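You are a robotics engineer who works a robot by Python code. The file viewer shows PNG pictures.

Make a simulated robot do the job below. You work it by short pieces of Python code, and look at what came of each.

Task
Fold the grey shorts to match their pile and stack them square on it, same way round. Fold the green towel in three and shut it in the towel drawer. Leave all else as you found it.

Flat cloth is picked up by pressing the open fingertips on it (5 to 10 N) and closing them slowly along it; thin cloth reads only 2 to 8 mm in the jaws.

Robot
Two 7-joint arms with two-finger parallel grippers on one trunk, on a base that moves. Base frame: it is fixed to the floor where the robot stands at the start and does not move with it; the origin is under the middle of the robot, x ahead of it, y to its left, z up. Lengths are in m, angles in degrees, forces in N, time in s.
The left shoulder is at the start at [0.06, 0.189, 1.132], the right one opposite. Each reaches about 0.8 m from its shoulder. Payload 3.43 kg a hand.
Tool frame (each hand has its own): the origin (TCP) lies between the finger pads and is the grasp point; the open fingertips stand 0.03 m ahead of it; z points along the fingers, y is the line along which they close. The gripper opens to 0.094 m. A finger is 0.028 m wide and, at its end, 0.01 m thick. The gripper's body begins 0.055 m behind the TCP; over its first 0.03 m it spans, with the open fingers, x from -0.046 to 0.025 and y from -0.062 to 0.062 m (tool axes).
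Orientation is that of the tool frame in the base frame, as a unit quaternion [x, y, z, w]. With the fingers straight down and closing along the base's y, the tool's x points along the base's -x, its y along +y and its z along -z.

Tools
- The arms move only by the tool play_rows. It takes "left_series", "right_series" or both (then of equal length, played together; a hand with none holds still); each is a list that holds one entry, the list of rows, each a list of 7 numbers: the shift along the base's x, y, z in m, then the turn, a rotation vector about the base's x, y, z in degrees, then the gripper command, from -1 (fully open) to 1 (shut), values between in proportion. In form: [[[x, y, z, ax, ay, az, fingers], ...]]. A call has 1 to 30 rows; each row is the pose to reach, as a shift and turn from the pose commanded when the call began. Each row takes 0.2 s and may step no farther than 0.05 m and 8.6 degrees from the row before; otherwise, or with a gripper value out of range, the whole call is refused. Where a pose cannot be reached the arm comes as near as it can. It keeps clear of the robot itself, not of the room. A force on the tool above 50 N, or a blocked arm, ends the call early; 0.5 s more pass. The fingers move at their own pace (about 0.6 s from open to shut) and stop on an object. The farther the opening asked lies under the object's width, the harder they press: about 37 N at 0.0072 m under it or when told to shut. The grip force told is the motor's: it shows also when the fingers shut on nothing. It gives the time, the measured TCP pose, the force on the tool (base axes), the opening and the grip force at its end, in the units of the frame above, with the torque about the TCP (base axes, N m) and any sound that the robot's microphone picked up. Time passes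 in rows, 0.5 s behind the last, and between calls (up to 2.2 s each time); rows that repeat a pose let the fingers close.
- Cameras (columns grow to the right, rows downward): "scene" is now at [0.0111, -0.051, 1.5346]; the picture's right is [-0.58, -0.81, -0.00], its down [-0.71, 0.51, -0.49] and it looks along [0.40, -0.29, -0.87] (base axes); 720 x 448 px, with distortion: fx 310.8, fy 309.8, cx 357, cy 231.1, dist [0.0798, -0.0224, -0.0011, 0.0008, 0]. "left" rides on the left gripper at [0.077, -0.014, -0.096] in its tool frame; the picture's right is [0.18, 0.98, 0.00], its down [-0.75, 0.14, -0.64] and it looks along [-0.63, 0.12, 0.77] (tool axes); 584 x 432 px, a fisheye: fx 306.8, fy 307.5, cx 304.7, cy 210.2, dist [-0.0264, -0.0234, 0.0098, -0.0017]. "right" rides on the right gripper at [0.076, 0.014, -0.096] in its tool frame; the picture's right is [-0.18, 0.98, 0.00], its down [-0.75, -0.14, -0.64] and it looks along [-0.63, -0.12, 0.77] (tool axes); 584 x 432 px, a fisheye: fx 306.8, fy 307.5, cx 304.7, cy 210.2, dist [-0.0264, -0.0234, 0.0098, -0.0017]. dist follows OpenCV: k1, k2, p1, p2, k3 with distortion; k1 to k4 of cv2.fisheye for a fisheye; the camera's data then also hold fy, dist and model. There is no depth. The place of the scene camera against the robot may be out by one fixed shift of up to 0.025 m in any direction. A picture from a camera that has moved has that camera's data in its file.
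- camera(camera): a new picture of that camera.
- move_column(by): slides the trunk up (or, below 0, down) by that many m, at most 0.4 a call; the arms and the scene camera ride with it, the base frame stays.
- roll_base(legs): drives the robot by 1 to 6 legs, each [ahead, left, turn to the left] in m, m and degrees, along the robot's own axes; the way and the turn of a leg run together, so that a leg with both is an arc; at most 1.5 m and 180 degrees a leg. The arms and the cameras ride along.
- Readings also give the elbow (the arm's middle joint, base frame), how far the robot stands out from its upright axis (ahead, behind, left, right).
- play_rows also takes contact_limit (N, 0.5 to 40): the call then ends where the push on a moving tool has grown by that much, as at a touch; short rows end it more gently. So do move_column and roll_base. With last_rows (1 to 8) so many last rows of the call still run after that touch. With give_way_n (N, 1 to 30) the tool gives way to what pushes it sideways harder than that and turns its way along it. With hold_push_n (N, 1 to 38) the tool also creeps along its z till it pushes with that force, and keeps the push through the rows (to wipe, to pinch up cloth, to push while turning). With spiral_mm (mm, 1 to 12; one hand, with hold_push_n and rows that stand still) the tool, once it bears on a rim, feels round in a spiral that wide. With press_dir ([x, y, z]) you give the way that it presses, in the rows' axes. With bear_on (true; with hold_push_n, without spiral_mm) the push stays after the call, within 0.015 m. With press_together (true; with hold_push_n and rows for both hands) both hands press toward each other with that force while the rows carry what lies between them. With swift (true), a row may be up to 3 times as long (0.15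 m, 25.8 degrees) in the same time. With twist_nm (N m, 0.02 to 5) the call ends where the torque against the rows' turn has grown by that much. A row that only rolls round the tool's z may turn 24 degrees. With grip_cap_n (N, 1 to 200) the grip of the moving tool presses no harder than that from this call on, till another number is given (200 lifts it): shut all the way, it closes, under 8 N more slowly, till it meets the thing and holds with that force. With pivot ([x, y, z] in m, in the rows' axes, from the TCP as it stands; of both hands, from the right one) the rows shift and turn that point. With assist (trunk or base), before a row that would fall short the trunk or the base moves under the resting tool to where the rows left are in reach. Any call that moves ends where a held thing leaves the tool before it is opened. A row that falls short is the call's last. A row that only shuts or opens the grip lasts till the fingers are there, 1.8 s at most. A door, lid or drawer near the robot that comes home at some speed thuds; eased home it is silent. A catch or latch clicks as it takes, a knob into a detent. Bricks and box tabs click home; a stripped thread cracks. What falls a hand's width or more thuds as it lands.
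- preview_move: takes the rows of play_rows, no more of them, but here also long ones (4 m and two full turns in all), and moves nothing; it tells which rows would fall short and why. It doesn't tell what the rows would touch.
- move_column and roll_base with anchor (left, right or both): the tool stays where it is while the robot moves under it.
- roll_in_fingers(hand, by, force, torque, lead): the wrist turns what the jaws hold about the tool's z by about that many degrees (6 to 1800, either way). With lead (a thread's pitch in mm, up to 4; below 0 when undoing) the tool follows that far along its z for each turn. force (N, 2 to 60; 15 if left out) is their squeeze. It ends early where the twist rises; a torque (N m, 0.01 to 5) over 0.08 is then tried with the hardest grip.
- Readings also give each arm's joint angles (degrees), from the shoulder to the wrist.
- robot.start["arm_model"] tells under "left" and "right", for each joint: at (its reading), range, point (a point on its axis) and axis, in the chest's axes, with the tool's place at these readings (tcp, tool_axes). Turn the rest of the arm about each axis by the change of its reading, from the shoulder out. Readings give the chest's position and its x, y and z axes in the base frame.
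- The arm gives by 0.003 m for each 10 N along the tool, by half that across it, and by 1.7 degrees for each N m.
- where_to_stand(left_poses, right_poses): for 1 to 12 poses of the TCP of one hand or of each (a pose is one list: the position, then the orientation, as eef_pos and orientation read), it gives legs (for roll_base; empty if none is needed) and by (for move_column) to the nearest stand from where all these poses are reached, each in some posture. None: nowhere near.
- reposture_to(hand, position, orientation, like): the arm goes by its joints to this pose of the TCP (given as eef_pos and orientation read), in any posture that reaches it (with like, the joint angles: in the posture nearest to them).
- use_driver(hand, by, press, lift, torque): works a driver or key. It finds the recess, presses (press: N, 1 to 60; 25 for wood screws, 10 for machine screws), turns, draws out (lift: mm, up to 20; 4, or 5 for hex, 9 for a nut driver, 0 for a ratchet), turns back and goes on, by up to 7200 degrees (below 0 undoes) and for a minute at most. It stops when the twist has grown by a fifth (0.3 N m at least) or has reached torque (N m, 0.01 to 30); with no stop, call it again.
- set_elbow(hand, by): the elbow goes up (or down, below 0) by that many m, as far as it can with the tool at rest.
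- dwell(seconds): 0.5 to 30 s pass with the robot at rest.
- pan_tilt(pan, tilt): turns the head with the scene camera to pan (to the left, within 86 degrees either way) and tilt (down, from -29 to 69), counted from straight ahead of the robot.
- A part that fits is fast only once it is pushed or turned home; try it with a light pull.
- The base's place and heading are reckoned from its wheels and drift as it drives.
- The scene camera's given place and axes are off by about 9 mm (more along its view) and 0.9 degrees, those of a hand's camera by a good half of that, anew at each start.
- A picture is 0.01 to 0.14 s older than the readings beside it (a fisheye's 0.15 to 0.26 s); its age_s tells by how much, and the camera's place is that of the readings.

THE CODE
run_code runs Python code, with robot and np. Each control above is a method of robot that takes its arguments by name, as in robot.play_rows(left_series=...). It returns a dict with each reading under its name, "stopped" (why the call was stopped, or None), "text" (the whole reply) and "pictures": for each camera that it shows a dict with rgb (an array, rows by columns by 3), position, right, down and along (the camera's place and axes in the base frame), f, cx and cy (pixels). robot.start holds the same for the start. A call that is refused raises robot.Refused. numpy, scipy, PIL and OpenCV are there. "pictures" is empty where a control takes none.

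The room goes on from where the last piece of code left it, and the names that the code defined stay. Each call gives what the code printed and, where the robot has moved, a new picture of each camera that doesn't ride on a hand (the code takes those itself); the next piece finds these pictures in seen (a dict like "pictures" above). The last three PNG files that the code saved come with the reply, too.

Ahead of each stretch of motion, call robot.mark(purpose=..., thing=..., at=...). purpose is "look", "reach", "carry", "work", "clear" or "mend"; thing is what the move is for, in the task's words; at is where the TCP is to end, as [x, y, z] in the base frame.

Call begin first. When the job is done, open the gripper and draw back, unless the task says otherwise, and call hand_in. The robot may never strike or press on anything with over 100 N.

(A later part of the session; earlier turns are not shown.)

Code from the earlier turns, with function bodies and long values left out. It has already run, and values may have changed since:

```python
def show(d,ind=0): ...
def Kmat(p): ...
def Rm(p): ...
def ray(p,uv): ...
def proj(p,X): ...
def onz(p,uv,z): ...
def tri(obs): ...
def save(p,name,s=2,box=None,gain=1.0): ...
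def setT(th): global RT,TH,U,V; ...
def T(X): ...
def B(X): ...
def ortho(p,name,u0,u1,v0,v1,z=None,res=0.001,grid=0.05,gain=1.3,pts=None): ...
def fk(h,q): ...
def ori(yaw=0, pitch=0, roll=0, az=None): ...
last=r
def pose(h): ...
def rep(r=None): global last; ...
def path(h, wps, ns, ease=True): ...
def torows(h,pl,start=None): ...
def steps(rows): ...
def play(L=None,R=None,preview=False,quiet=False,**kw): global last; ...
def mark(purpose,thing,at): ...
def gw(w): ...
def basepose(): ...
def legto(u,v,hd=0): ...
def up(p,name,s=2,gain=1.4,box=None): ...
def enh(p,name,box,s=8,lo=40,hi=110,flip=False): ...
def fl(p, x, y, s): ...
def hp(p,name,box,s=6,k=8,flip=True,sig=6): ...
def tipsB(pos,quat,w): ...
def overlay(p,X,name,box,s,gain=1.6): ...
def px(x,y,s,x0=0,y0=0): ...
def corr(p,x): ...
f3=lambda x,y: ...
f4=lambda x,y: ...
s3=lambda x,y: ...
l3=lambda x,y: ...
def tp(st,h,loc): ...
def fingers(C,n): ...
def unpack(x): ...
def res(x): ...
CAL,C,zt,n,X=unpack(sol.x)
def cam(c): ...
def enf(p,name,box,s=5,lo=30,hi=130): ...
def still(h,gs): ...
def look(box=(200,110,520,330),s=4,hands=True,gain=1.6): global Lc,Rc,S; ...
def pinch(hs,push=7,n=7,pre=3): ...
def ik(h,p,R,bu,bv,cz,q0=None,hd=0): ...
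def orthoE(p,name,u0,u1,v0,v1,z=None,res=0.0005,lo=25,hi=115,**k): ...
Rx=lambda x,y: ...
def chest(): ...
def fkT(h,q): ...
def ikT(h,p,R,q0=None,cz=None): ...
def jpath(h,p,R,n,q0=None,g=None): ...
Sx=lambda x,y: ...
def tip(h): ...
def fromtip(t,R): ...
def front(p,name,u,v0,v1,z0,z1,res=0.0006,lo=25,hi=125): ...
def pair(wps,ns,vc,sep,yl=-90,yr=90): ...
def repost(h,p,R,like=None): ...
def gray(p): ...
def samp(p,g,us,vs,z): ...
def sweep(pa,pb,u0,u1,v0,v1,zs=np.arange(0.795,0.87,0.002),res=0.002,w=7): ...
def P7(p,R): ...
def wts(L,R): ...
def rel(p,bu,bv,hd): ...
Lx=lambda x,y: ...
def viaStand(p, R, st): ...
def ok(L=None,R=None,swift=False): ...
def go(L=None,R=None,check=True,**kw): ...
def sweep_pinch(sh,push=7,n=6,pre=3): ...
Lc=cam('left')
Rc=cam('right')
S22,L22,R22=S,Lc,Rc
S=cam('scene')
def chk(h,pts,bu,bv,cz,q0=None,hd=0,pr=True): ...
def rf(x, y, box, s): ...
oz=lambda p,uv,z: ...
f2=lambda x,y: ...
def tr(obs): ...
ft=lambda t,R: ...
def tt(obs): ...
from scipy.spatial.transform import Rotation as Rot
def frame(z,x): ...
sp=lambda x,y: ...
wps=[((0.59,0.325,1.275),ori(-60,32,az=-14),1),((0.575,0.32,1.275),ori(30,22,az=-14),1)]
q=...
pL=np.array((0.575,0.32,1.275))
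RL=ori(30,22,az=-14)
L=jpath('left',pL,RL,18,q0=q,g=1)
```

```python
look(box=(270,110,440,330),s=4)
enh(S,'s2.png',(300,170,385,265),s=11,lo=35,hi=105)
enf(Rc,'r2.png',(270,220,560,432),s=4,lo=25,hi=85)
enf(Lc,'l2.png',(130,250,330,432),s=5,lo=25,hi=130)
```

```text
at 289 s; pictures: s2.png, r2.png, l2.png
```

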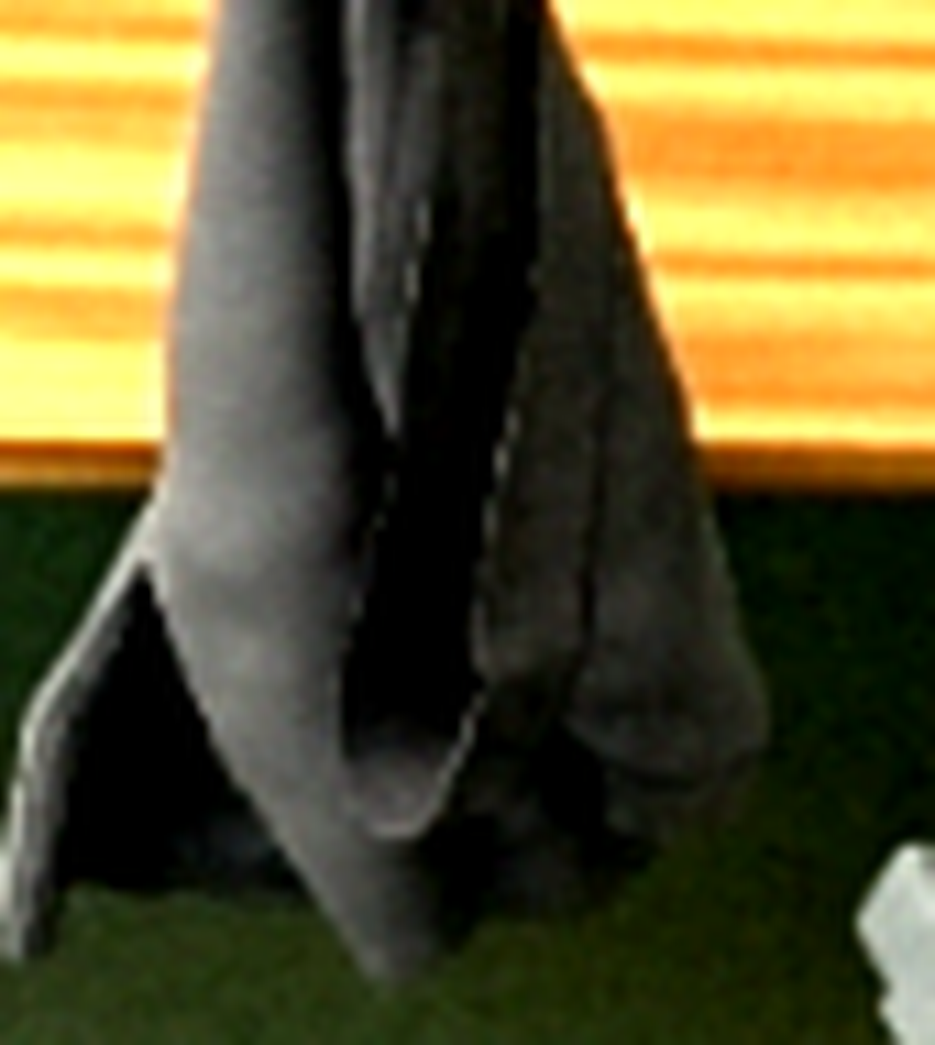

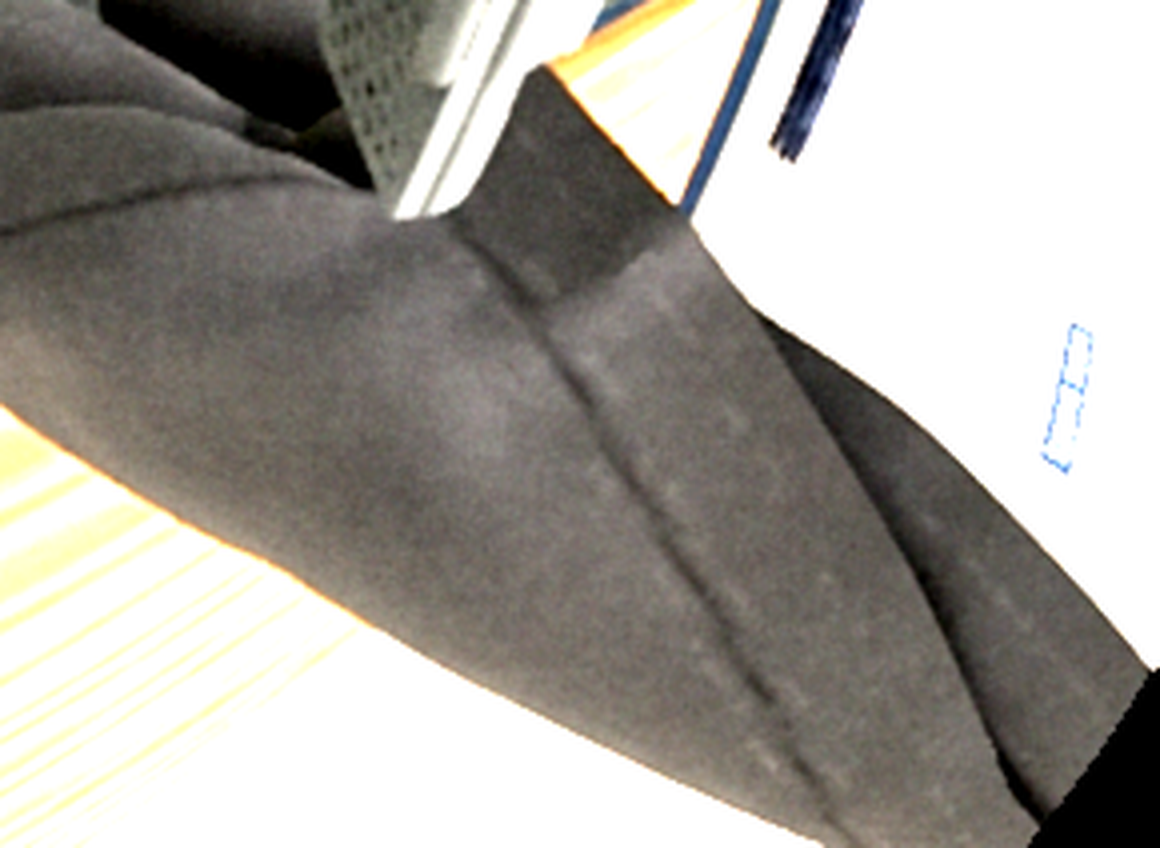

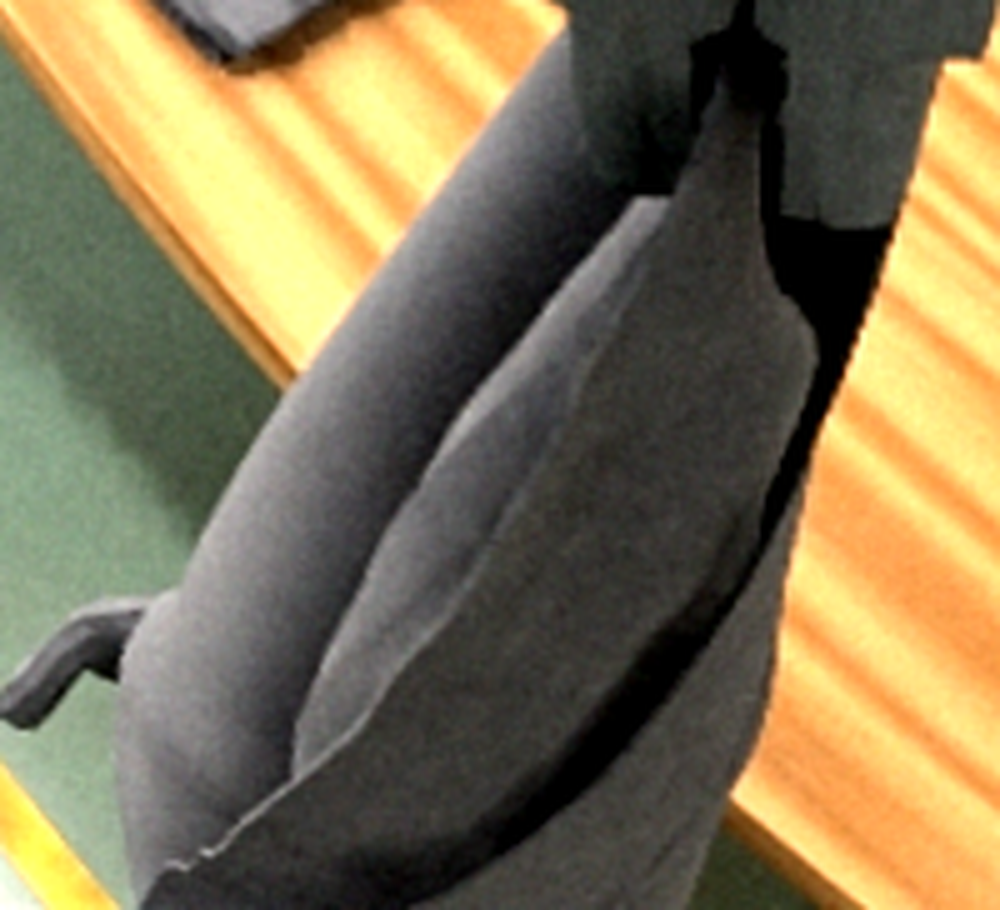

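```python
sp=lambda x,y:(300+x/11,170+y/11)
rp=lambda x,y:rf(x,y,(270,220),4)
print('bottom',tt([(S,sp(400,835)),(Rc,rp(540,65))]))
print('crease edge',tt([(S,sp(484,685)),(Rc,rp(690,222))]))
print('crease stitch',tt([(S,sp(583,665)),(Rc,rp(535,320))]))
print('edge up',tt([(S,sp(505,430)),(Rc,rp(930,600))]))
for z in (0.98,0.94,0.90): print(oz(S,sp(342,740),z),oz(S,sp(484,685),z),oz(S,sp(400,835),z),oz(S,sp(240,700),z))
print(basepose())
```

```text
bottom (array([0.328, 0.35 , 0.942]), [0.0068, 0.0068])
crease edge (array([0.334, 0.327, 0.997]), [0.0013, 0.0013])
crease stitch (array([0.353, 0.3  , 0.981]), [0.0039, 0.0039])
edge up (array([0.358, 0.312, 1.084]), [0.0094, 0.0094])
[0.328, 0.365, 0.98] [0.344, 0.328, 0.98] [0.299, 0.349, 0.98] [0.341, 0.392, 0.98]
[0.352, 0.369, 0.94] [0.369, 0.33, 0.94] [0.322, 0.352, 0.94] [0.366, 0.397, 0.94]
[0.377, 0.373, 0.9] [0.394, 0.332, 0.9] [0.345, 0.355, 0.9] [0.391, 0.402, 0.9]
(array([-0.1598,  0.2803]), np.float64(-0.09999999999999787))
at 289 s; pictures: none, as the robot has not moved
```

```python
pr,Rr=pose('right')
Rg=frame((0.93,0.24,-0.27),(0.2,0.38,0.9))
q,e=ikT('right',np.array((0.275,0.262,0.975)),Rg,q0=np.array([-15,55,60,80,0,-95,150.])); print(np.round(q),e)
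# roll angle from present to target, the long way round
Rm=Rr*Rot.from_euler('z',305,degrees=True)
dR=(Rg*Rm.inv()).as_rotvec(); print(np.degrees(np.linalg.norm(dR)))
N=17; pe=np.array((0.275,0.255,0.975)); R=[]
for i in range(1,N+1):
    s=i/N; s2=s*s*(3-2*s); sr=0.6*s+0.4*s2
    R.append((pr+(pe-pr)*s2,Rot.from_rotvec(dR*s2)*Rr*Rot.from_euler('z',305*sr,degrees=True),gw(0.075)))
pL,_=pose('left')
L=path('left',[(pL+[0.01,0,0],ori(78,22,az=-14),1)],[N])
mark('reach','grey shorts',(0.345,0.285,0.975))
go(L,R,swift=True)
```

```text
[-33.  55.  60.  81.  18. -89. 167.] 0.00019651691820600487
8.512246364507044
NOT OK [(np.float64(0.0006), np.float64(2.84)), (np.float64(0.0069), np.float64(22.18))] right hand would fall short: row 10, 11, 12, 13, 14, 15, 16, 17 (row 10: joint 7 at its end (1 is at the shoulder); short by 0.003 m and 146.0 degrees; another posture of the arm reaches the last pose; with assist the robot looks for a place from which the rows are in reach)
Traceback (most recent call last):
  File "code131", line 14, in <module>
    go(L,R,swift=True)
    ~~^^^^^^^^^^^^^^^^
  File "code75", line 11, in go
    if check and not ok(L,R,kw.get('swift',False)): raise RuntimeError('preview failed')
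                                                    ^^^^^^^^^^^^^^^^^^^^^^^^^^^^^^^^^^^^
RuntimeError: preview failed
at 289 s; pictures: scene
```

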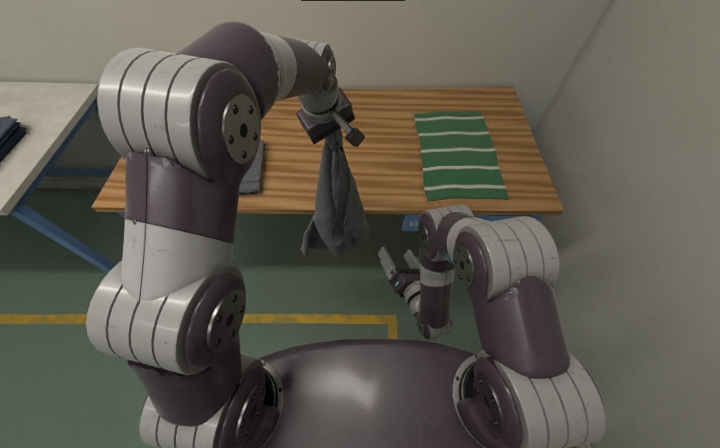

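```python
look(box=(290,150,440,300),s=6)
```

```text
Traceback (most recent call last):
  File "code132", line 1, in <module>
    look(box=(290,150,440,300),s=6)
    ~~~~^^^^^^^^^^^^^^^^^^^^^^^^^^^
  File "code18", line 6, in look
    S=cam('scene');Lc=cam('left');Rc=cam('right')
  File "code14", line 4, in cam
    p=robot.camera(camera=c)['pictures'][c];q=corr(p,CAL[c]);q['raw']=p;return q
                                              ~~~~^^^^^^^^^^
  File "code13", line 6, in corr
    R=Rm(p);q=dict(p);q['position']=np.array(p['position'])+x[:3]@R
TypeError: 'scipy.spatial.transform._rotation.Rotation' object is not callable
at 290 s; pictures: none, as the robot has not moved
```

```python
def Rm(p): return np.array([p['right'],p['down'],p['along']],float)
t_=corr(S22['raw'],CAL['scene']); print(np.abs(np.array(t_['position'])-S22['position']).max(),np.abs(np.array(t_['along'])-S22['along']).max())
import types
used=set()
for k,v in list(globals().items()):
    if isinstance(v,types.FunctionType) and v.__code__.co_filename.startswith('code') and int(v.__code__.co_filename[4:])<88:
        used|=set(v.__code__.co_names)
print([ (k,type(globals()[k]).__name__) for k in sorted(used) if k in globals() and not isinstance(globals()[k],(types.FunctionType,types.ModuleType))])
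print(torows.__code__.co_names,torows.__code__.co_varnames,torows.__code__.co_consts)
print(np.round(torows('right',R),2))
```

```text
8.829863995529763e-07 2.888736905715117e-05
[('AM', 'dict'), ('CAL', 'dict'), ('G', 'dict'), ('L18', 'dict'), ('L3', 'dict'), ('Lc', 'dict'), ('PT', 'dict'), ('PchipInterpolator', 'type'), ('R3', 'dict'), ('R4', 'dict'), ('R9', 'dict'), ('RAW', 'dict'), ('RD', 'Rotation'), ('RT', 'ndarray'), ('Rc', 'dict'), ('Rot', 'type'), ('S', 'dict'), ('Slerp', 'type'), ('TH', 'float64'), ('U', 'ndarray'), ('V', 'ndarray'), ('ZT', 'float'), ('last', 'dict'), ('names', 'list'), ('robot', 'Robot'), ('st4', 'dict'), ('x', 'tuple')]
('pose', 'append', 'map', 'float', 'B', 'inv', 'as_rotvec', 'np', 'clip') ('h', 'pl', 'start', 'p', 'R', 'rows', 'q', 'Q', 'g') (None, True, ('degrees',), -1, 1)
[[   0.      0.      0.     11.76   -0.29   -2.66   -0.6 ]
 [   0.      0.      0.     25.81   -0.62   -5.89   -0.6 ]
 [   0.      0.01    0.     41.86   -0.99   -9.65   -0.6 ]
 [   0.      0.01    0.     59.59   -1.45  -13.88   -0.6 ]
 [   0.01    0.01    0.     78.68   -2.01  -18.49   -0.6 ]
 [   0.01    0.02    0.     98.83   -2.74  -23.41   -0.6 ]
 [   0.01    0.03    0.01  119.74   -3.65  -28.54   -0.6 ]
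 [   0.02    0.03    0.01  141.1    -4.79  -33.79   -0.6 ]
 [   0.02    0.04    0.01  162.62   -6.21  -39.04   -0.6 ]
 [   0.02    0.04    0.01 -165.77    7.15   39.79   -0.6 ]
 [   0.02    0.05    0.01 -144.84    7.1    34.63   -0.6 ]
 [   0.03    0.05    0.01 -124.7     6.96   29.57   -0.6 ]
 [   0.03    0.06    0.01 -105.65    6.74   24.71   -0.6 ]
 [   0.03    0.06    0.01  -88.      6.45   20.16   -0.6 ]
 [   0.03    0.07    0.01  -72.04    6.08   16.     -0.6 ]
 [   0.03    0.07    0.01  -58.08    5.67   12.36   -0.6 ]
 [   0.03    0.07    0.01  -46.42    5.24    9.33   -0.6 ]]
at 290 s; pictures: none, as the robot has not moved
```

```python
_torows0=torows
def torows(h,pl,*a,**k):
    rows=[list(r) for r in _torows0(h,pl,*a,**k)]; prev=np.zeros(3)
    for r in rows:
        w=np.array(r[3:6]); nn=np.linalg.norm(w)
        if nn>1e-6:
            w2=w*(nn-360)/nn
            if np.linalg.norm(w2-prev)<np.linalg.norm(w-prev): w=w2
        r[3:6]=[float(c) for c in w]; prev=w
    return rows
mark('reach','grey shorts',(0.345,0.285,0.975))
go(L,R,swift=True)
```

```text
t 294.0 stopped: None | base [-0.062, 0.3166, -18.7] chest z 1.3068
  left [0.4092 0.3389 1.2752] z [ 0.36 -0.09 -0.93] y [-0.91  0.19 -0.38] F [-0.3  0.4 -1.7] w 0.0056 gf 24.3 q [-14.6, 23.9, 12.4, 80.9, -0.2, 40.6, 92.9]
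  right [0.2764 0.2552 0.9746] z [ 0.93  0.24 -0.27] y [ 0.32 -0.9   0.3 ] F [ 0.5 -0.3  0.1] w 0.075 gf 0.1 q [-32.1, 53.1, 63.0, 79.8, 16.8, -89.4, 166.3]
  >> left joints allow a turn about the tool's z of: [260.0, -80.0]
  >> right joints allow a turn about the tool's z of: [0.0, -340.0]
at 294 s; pictures: scene
```

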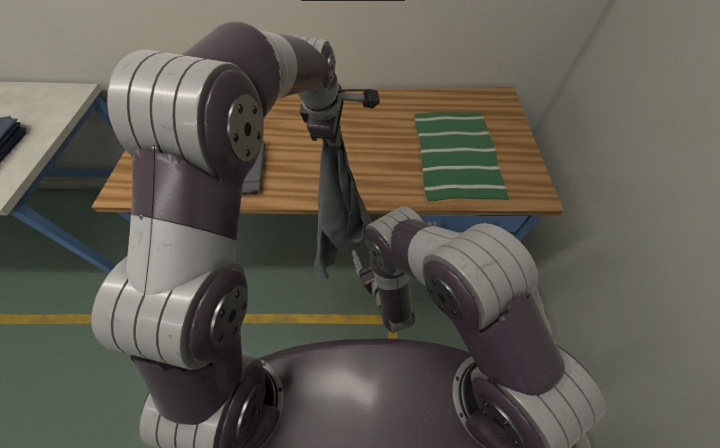

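```python
Ra=cam('right'); Sa=cam('scene')
look(box=(290,150,440,300),s=6)
print(np.abs(Sa['rgb'].astype(float)-S['rgb'])[170:290,300:380].mean())
```

```text
0.9493055555555555
at 296 s; pictures: s.png, l.png, r.png
```

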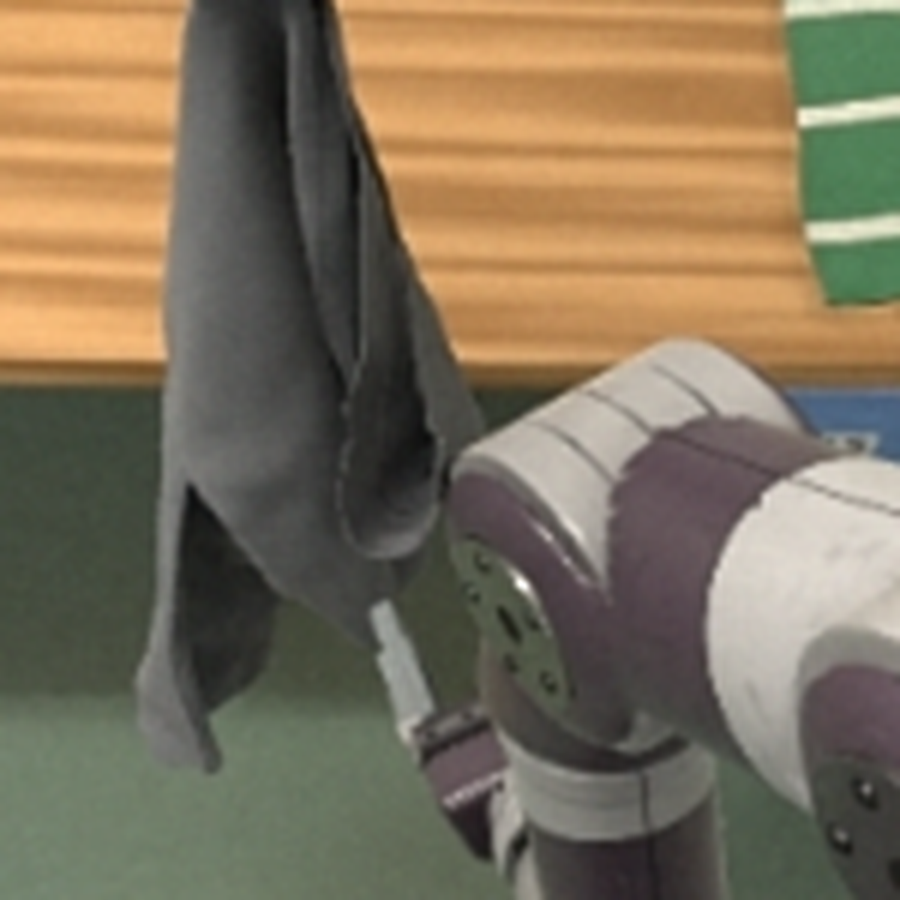

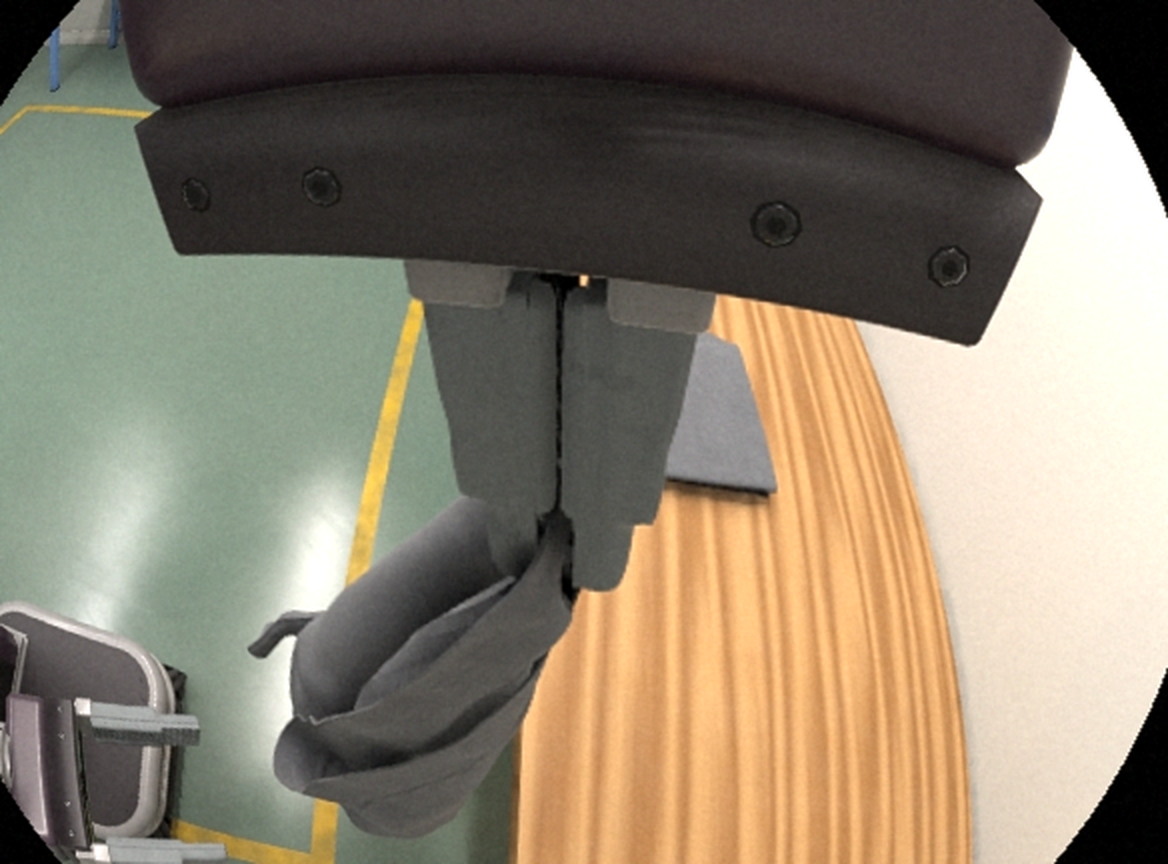

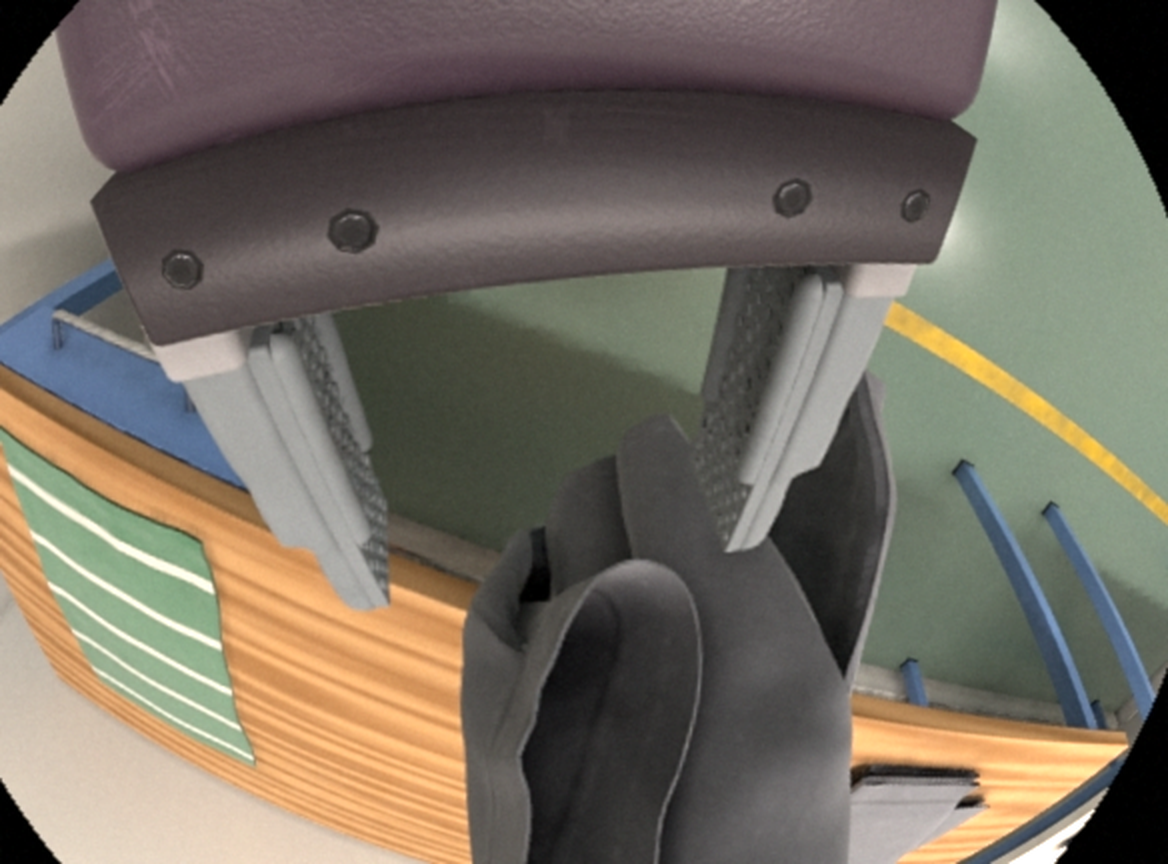

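```python
sp=lambda x,y:(290+x/6,150+y/6)
print('bottom',tt([(S,sp(385,557)),(Rc,f2(640,562)),(Lc,f2(276,762))]))
print('right crease',tt([(S,sp(437,440)),(Rc,f2(522,755)),(Lc,f2(325,778))]))
print('left side',tt([(S,sp(342,470)),(Rc,f2(692,735)),(Lc,f2(303,720))]))
print('leg notch',tt([(S,sp(188,482)),(Rc,f2(848,680))]))
print('leg tip',tt([(S,sp(372,640)),(Rc,f2(668,417))]))
enf(Rc,'r2.png',(220,250,400,432),s=5,lo=15,hi=90)
```

```text
bottom (array([0.341, 0.296, 0.925]), [0.0044, 0.0026, 0.0069])
right crease (array([0.374, 0.278, 0.985]), [0.0056, 0.002, 0.005])
left side (array([0.358, 0.321, 0.977]), [0.0011, 0.0045, 0.0036])
leg notch (array([0.375, 0.403, 0.933]), [0.0069, 0.0069])
leg tip (array([0.343, 0.309, 0.827]), [0.0018, 0.0018])
at 296 s; pictures: r2.png
```

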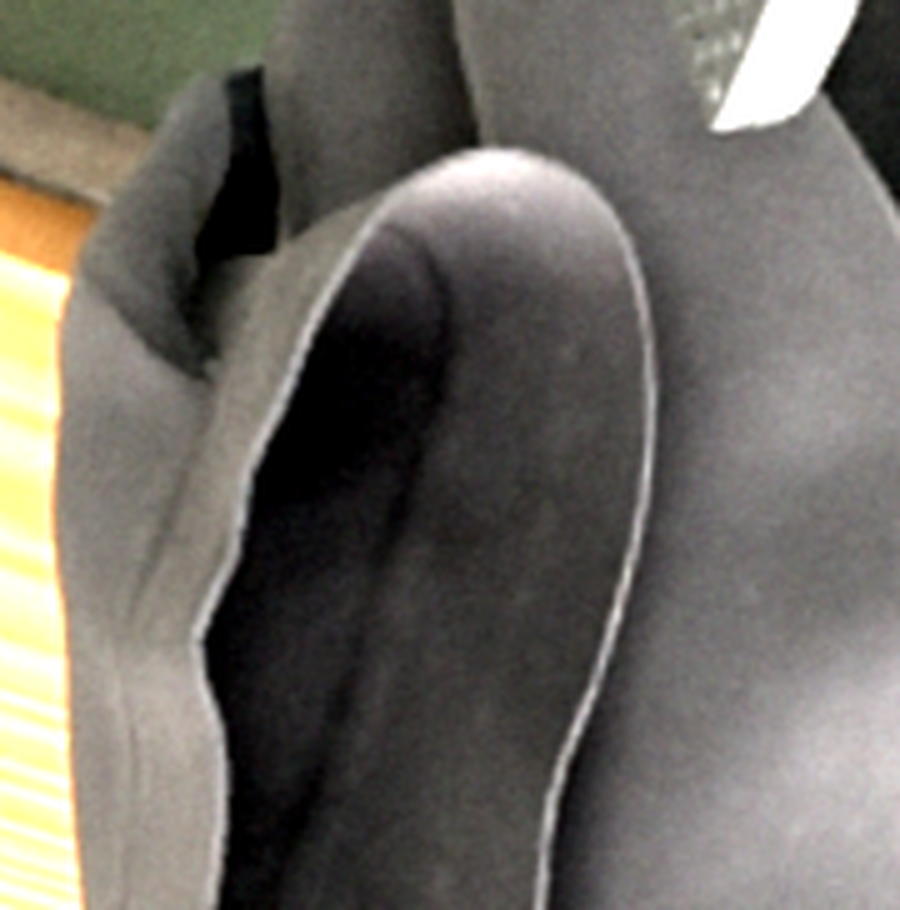

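```python
Rg=frame((0.92,0.10,-0.38),(0.3,0.33,0.89))
edge=np.array([0.360,0.278,0.958])
pre=edge-0.05*Rg.apply([0,0,1])
q,e=ikT('right',pre,Rg); print(np.round(q),e)
R=path('right',[(pre,Rg,gw(0.042))],[6])
go(None,R)
look(box=(290,150,440,300),s=6)
```

```text
[-36.  51.  56.  79.  29. -73. 166.] 0.00011702107182878755
t 297.4 stopped: None | base [-0.062, 0.3166, -18.7] chest z 1.3068
  left [0.4092 0.339  1.2747] z [ 0.36 -0.09 -0.93] y [-0.91  0.19 -0.37] F [-0.7  0.2 -2. ] w 0.0058 gf 25.4 q [-14.7, 24.0, 12.4, 80.9, -0.4, 40.6, 92.9]
  right [0.314  0.2732 0.9765] z [ 0.92  0.1  -0.38] y [ 0.22 -0.94  0.28] F [ 0.6 -0.2  0. ] w 0.042 gf 0.1 q [-36.1, 51.1, 56.0, 78.8, 28.7, -73.1, 165.8]
  >> right joints allow a turn about the tool's z of: [10.0, -340.0]
at 297 s; pictures: scene, s.png, l.png, r.png
```

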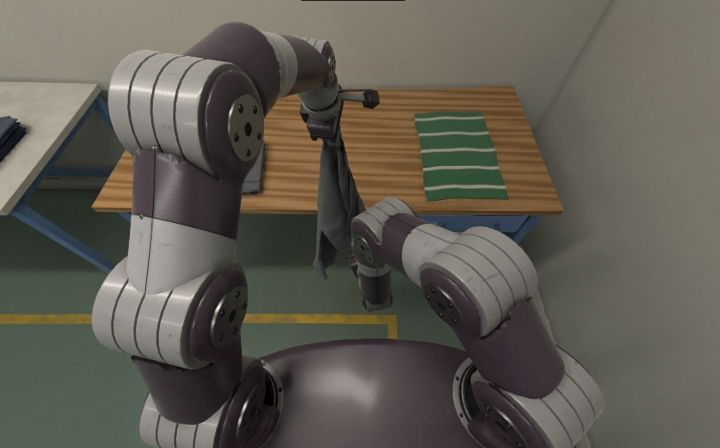

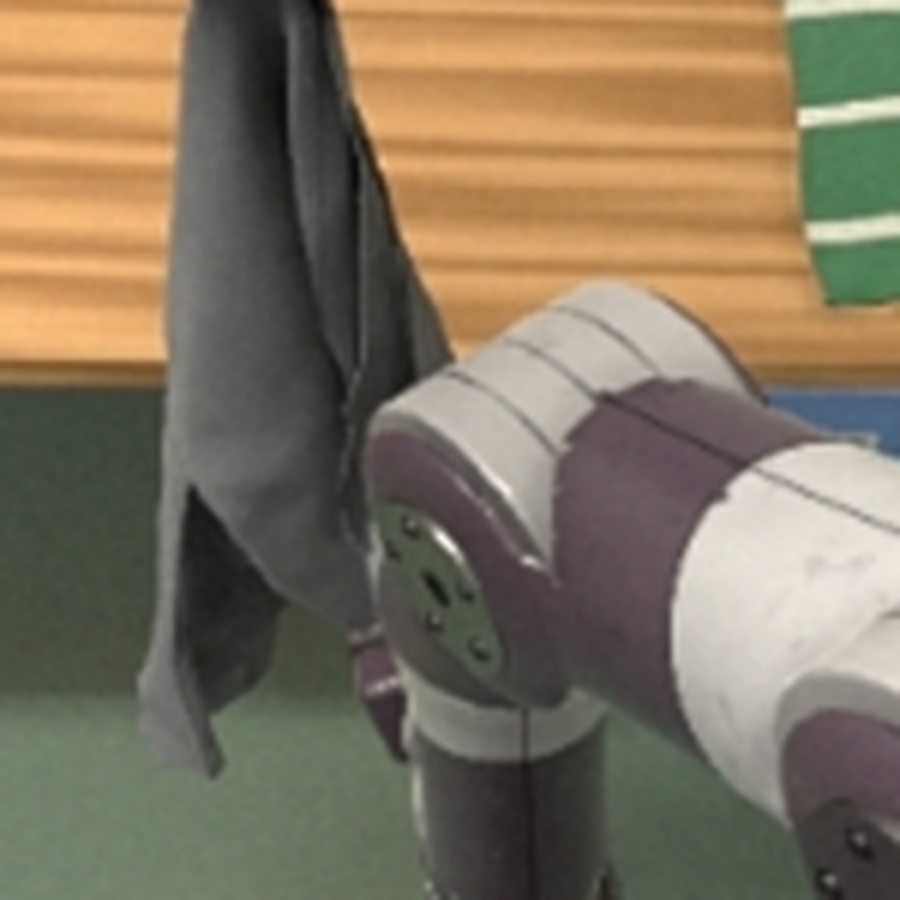

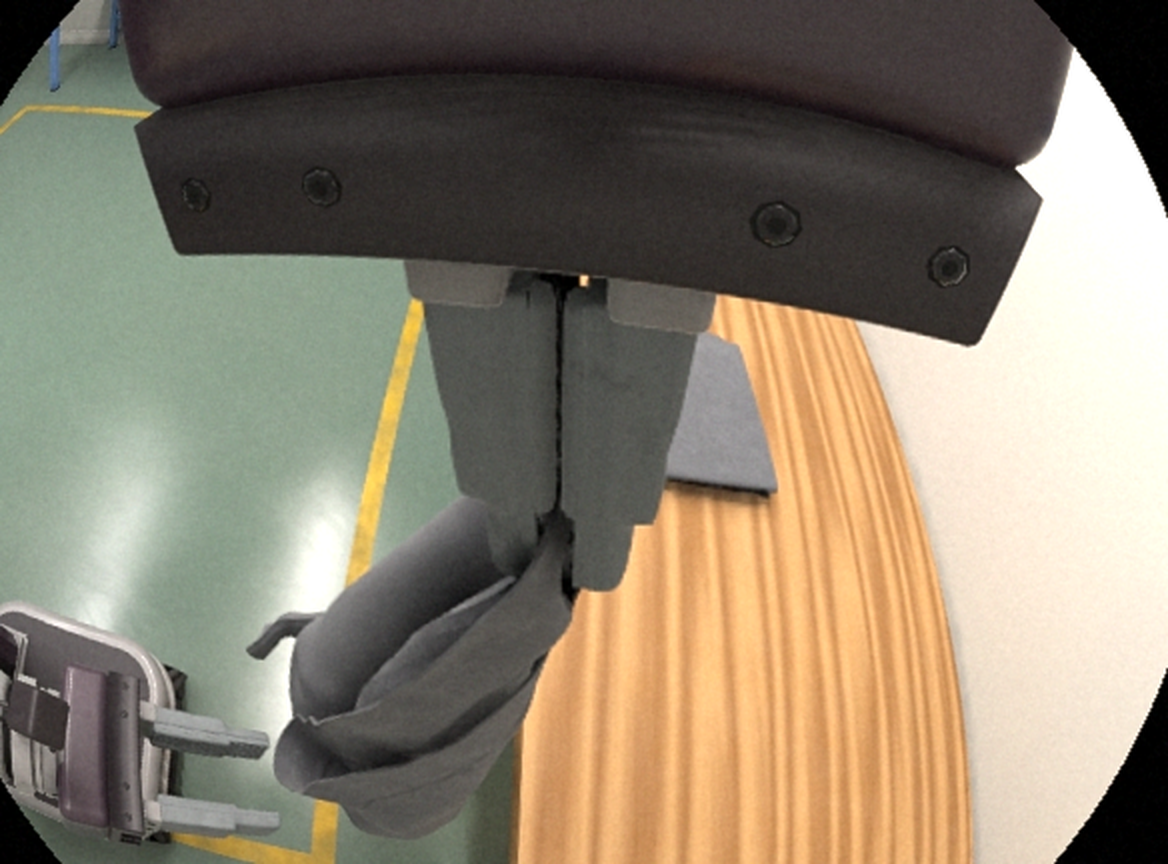

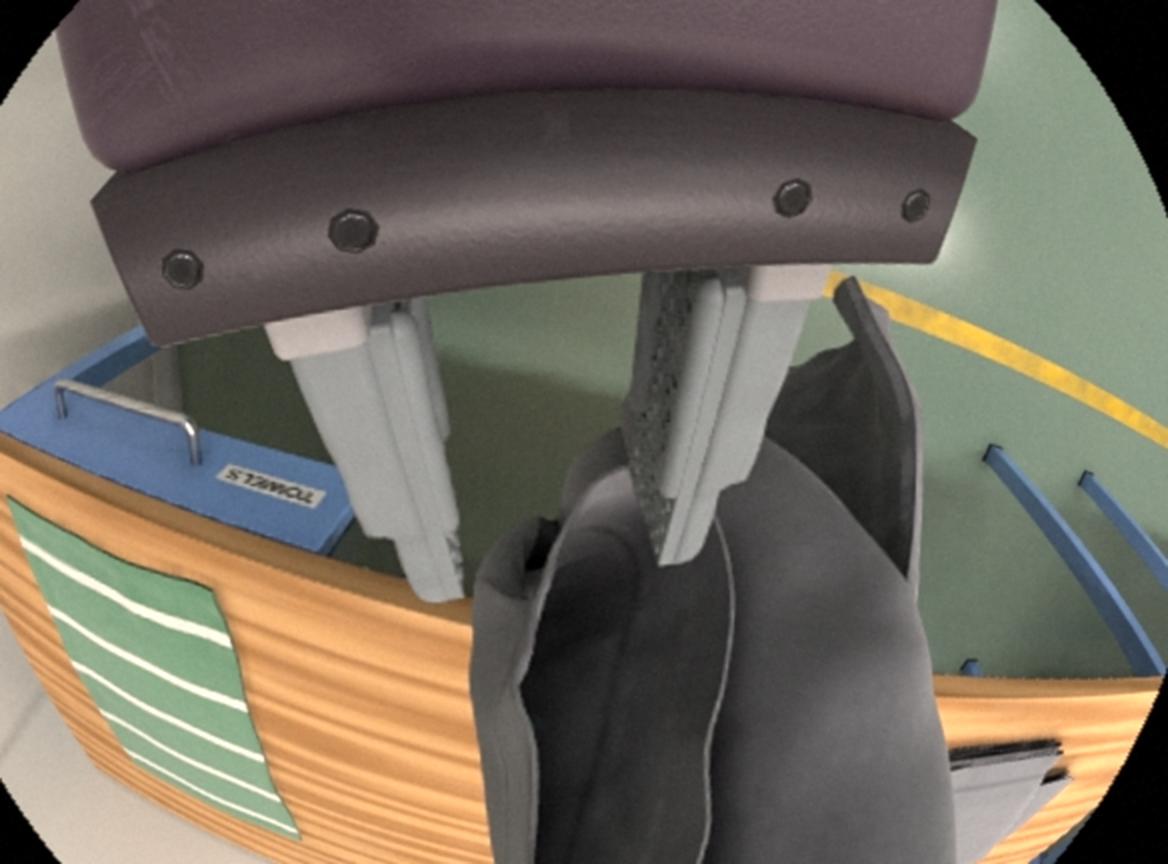

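```python
print('crease',tt([(Ra,f2(522,755)),(Rc,f2(521,685))]))
print('bottom',tt([(Ra,f2(635,562)),(Rc,f2(618,470))]))
uv=np.ravel(proj(Rc,B(edge))); print((583-uv[0])*2,(431-uv[1])*2)
tgt=edge+[0.001,-0.002,0]
R=path('right',[(tgt,Rg,gw(0.040)),(tgt+[0.002,0.002,-0.001],Rg,1),(tgt+[0.0,-0.004,0.003],Rg,1)],[5,4,2])
go(None,R)
look(box=(290,150,440,300),s=6)
```

```text
crease (array([0.362, 0.276, 0.993]), [0.0003, 0.0003])
bottom (array([0.337, 0.293, 0.932]), [0.0025, 0.0025])
549.8596033111326 579.8459679352402
t 300.8 stopped: None | base [-0.062, 0.3166, -18.7] chest z 1.3068
  left [0.4092 0.339  1.2748] z [ 0.36 -0.09 -0.93] y [-0.91  0.19 -0.37] F [-0.7  0.4 -1.9] w 0.0058 gf 25.0 q [-14.7, 23.9, 12.5, 80.9, -0.4, 40.6, 92.9]
  right [0.3609 0.2716 0.9611] z [ 0.92  0.1  -0.38] y [ 0.22 -0.94  0.28] F [ 0.6 -0.2  0. ] w 0.0061 gf 38.6 q [-30.8, 57.2, 51.2, 71.0, 24.7, -67.1, 162.3]
  >> right joints allow a turn about the tool's z of: [10.0, -330.0]
at 301 s; pictures: scene, s.png, l.png, r.png
```

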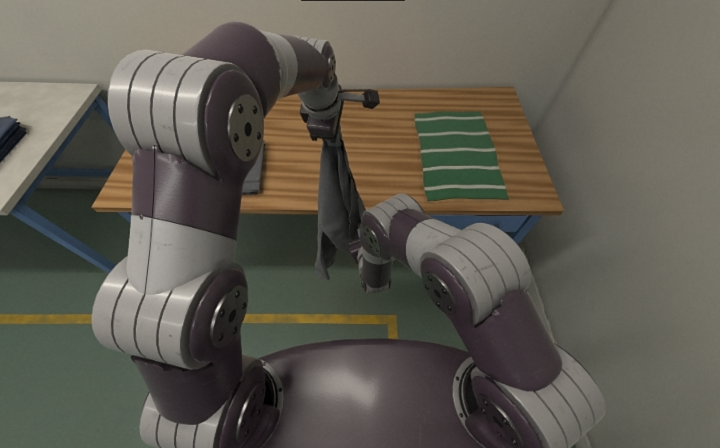

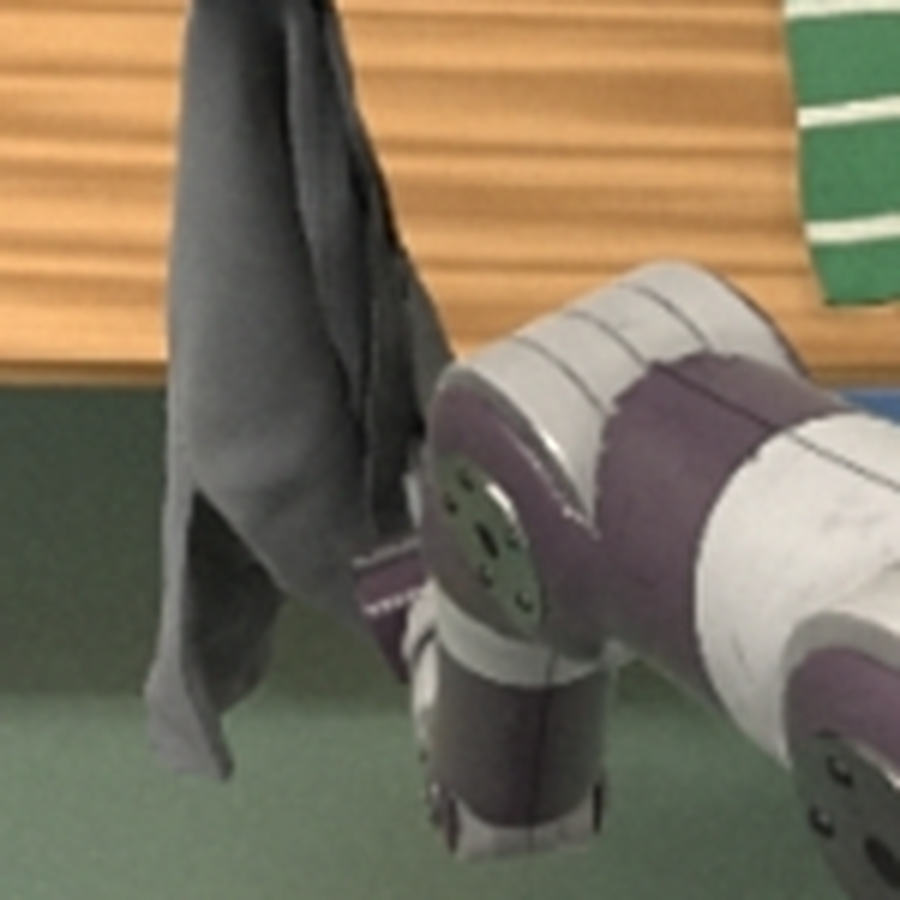

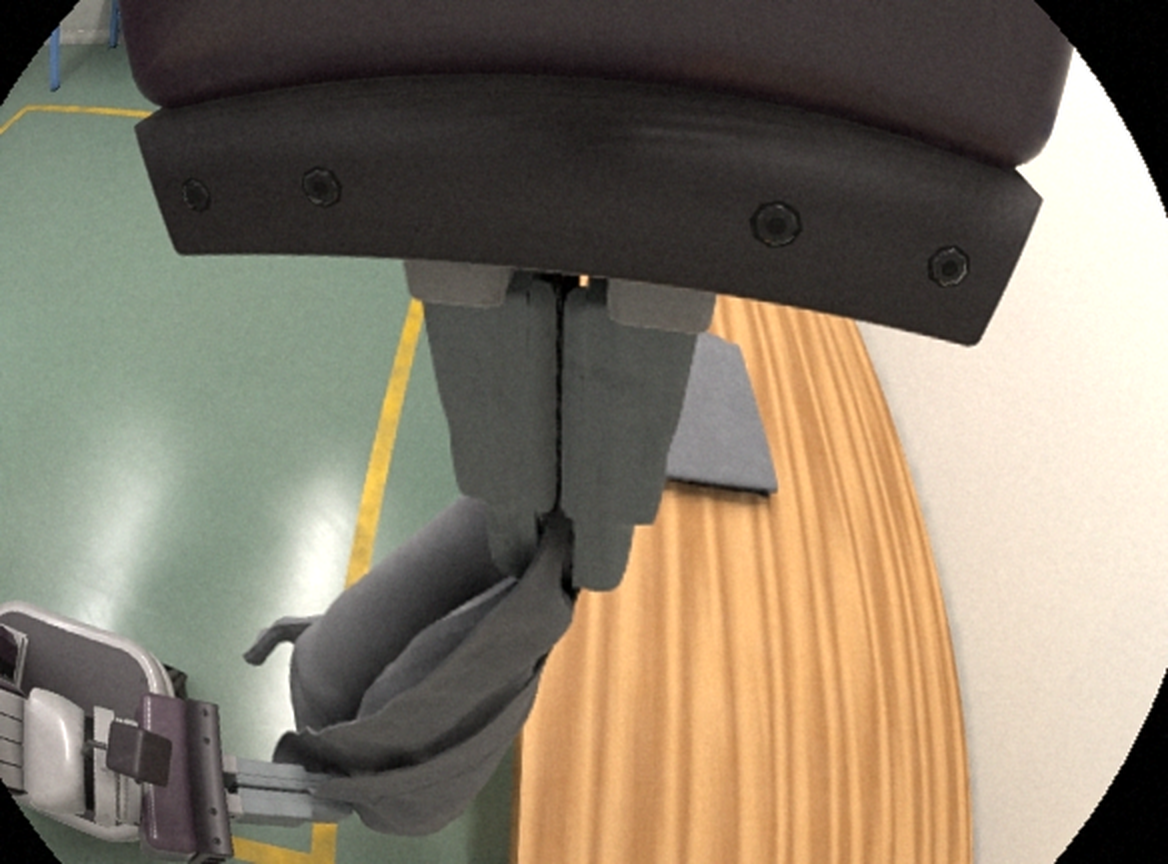

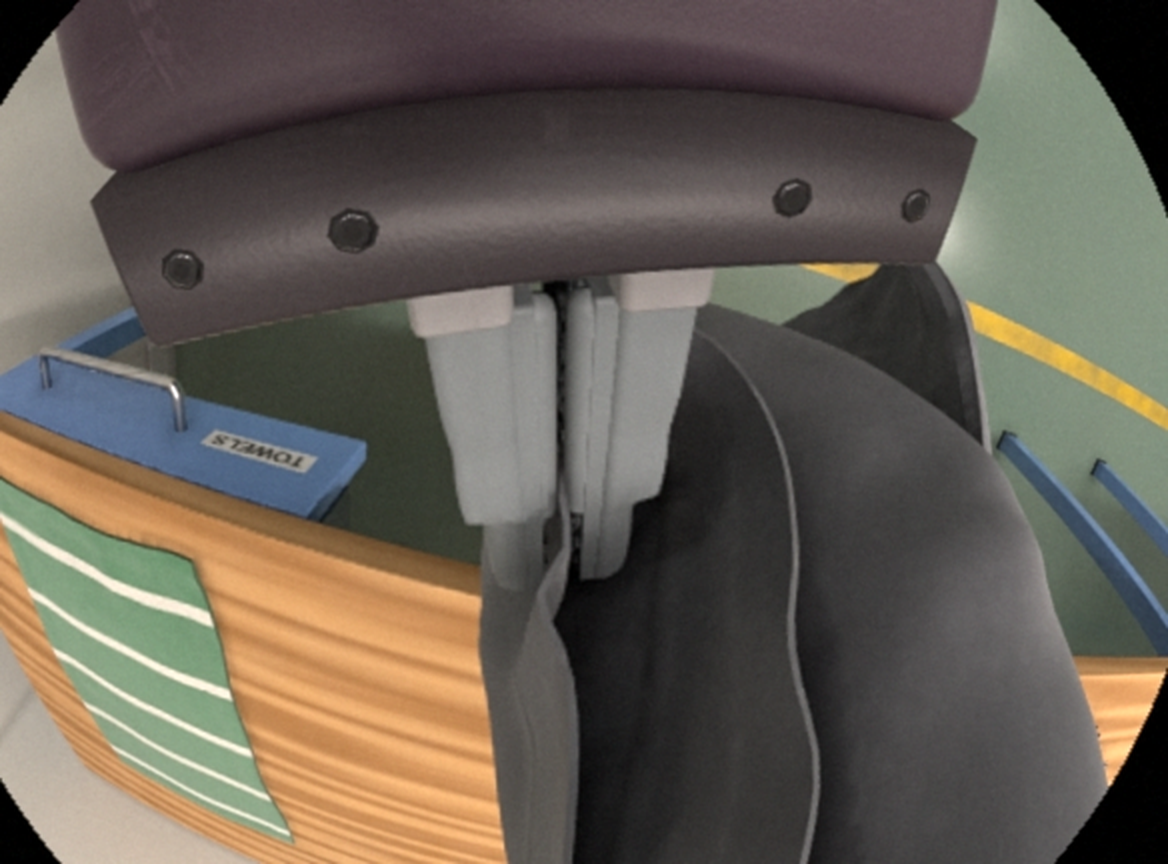

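```python
pL=np.array((0.41,0.448,1.29)); pR=np.array((0.41,0.112,1.29))
RL=ori(-90,28,az=-2); RR=ori(-90,28,az=2)
L=jpath('left',pL,RL,24,q0=np.array([-2,15,20,80,0,35,-88.]),g=1)
R=jpath('right',pR,RR,24,q0=np.array([-2,15,20,80,0,35,92.]),g=1)
print([round(float(np.linalg.norm(a[0]-b[0])),3) for a,b in zip(L,R)])
print(np.round([b[0] for b in R][::3],3))
print(ok(L,R))
```

```text
jpath left [ -3.  13.  22.  84.  -1.  33. -87.] 0.0
jpath right [-2. 13. 22. 84.  0. 33. 92.] 0.0
[0.317, 0.309, 0.301, 0.293, 0.285, 0.277, 0.269, 0.262, 0.255, 0.25, 0.245, 0.241, 0.239, 0.239, 0.24, 0.244, 0.249, 0.256, 0.266, 0.277, 0.289, 0.304, 0.319, 0.336]
[[0.373 0.273 0.969]
 [0.405 0.274 0.997]
 [0.431 0.268 1.031]
 [0.45  0.255 1.071]
 [0.46  0.235 1.115]
 [0.46  0.207 1.162]
 [0.45  0.174 1.21 ]
 [0.43  0.138 1.258]]
True
at 303 s; pictures: scene
```

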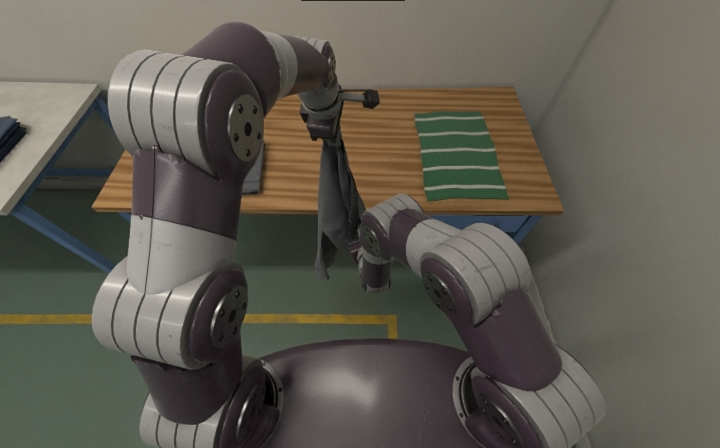

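```python
mark('work','grey shorts',(0.41,0.28,1.29))
go(L,R)
look(box=(230,90,490,300),s=4)
```

```text
t 308.3 stopped: None | base [-0.062, 0.3166, -18.7] chest z 1.307
  left [0.4098 0.446  1.291 ] z [ 0.47 -0.02 -0.88] y [0.88 0.   0.47] F [-0.8 -5.  -0.5] w 0.0056 gf 24.6 q [-2.7, 15.9, 15.6, 88.2, -0.2, 32.0, -87.1]
  right [0.4092 0.1126 1.2907] z [ 0.47  0.02 -0.88] y [ 0.88 -0.01  0.47] F [ 0.1  4.9 -1.5] w 0.0061 gf 37.1 q [-2.4, 15.1, 17.3, 87.0, 0.1, 32.6, 92.4]
  >> left joints allow a turn about the tool's z of: [80.0, -260.0]
  >> right joints allow a turn about the tool's z of: [80.0, -260.0]
at 308 s; pictures: scene, s.png, l.png, r.png
```

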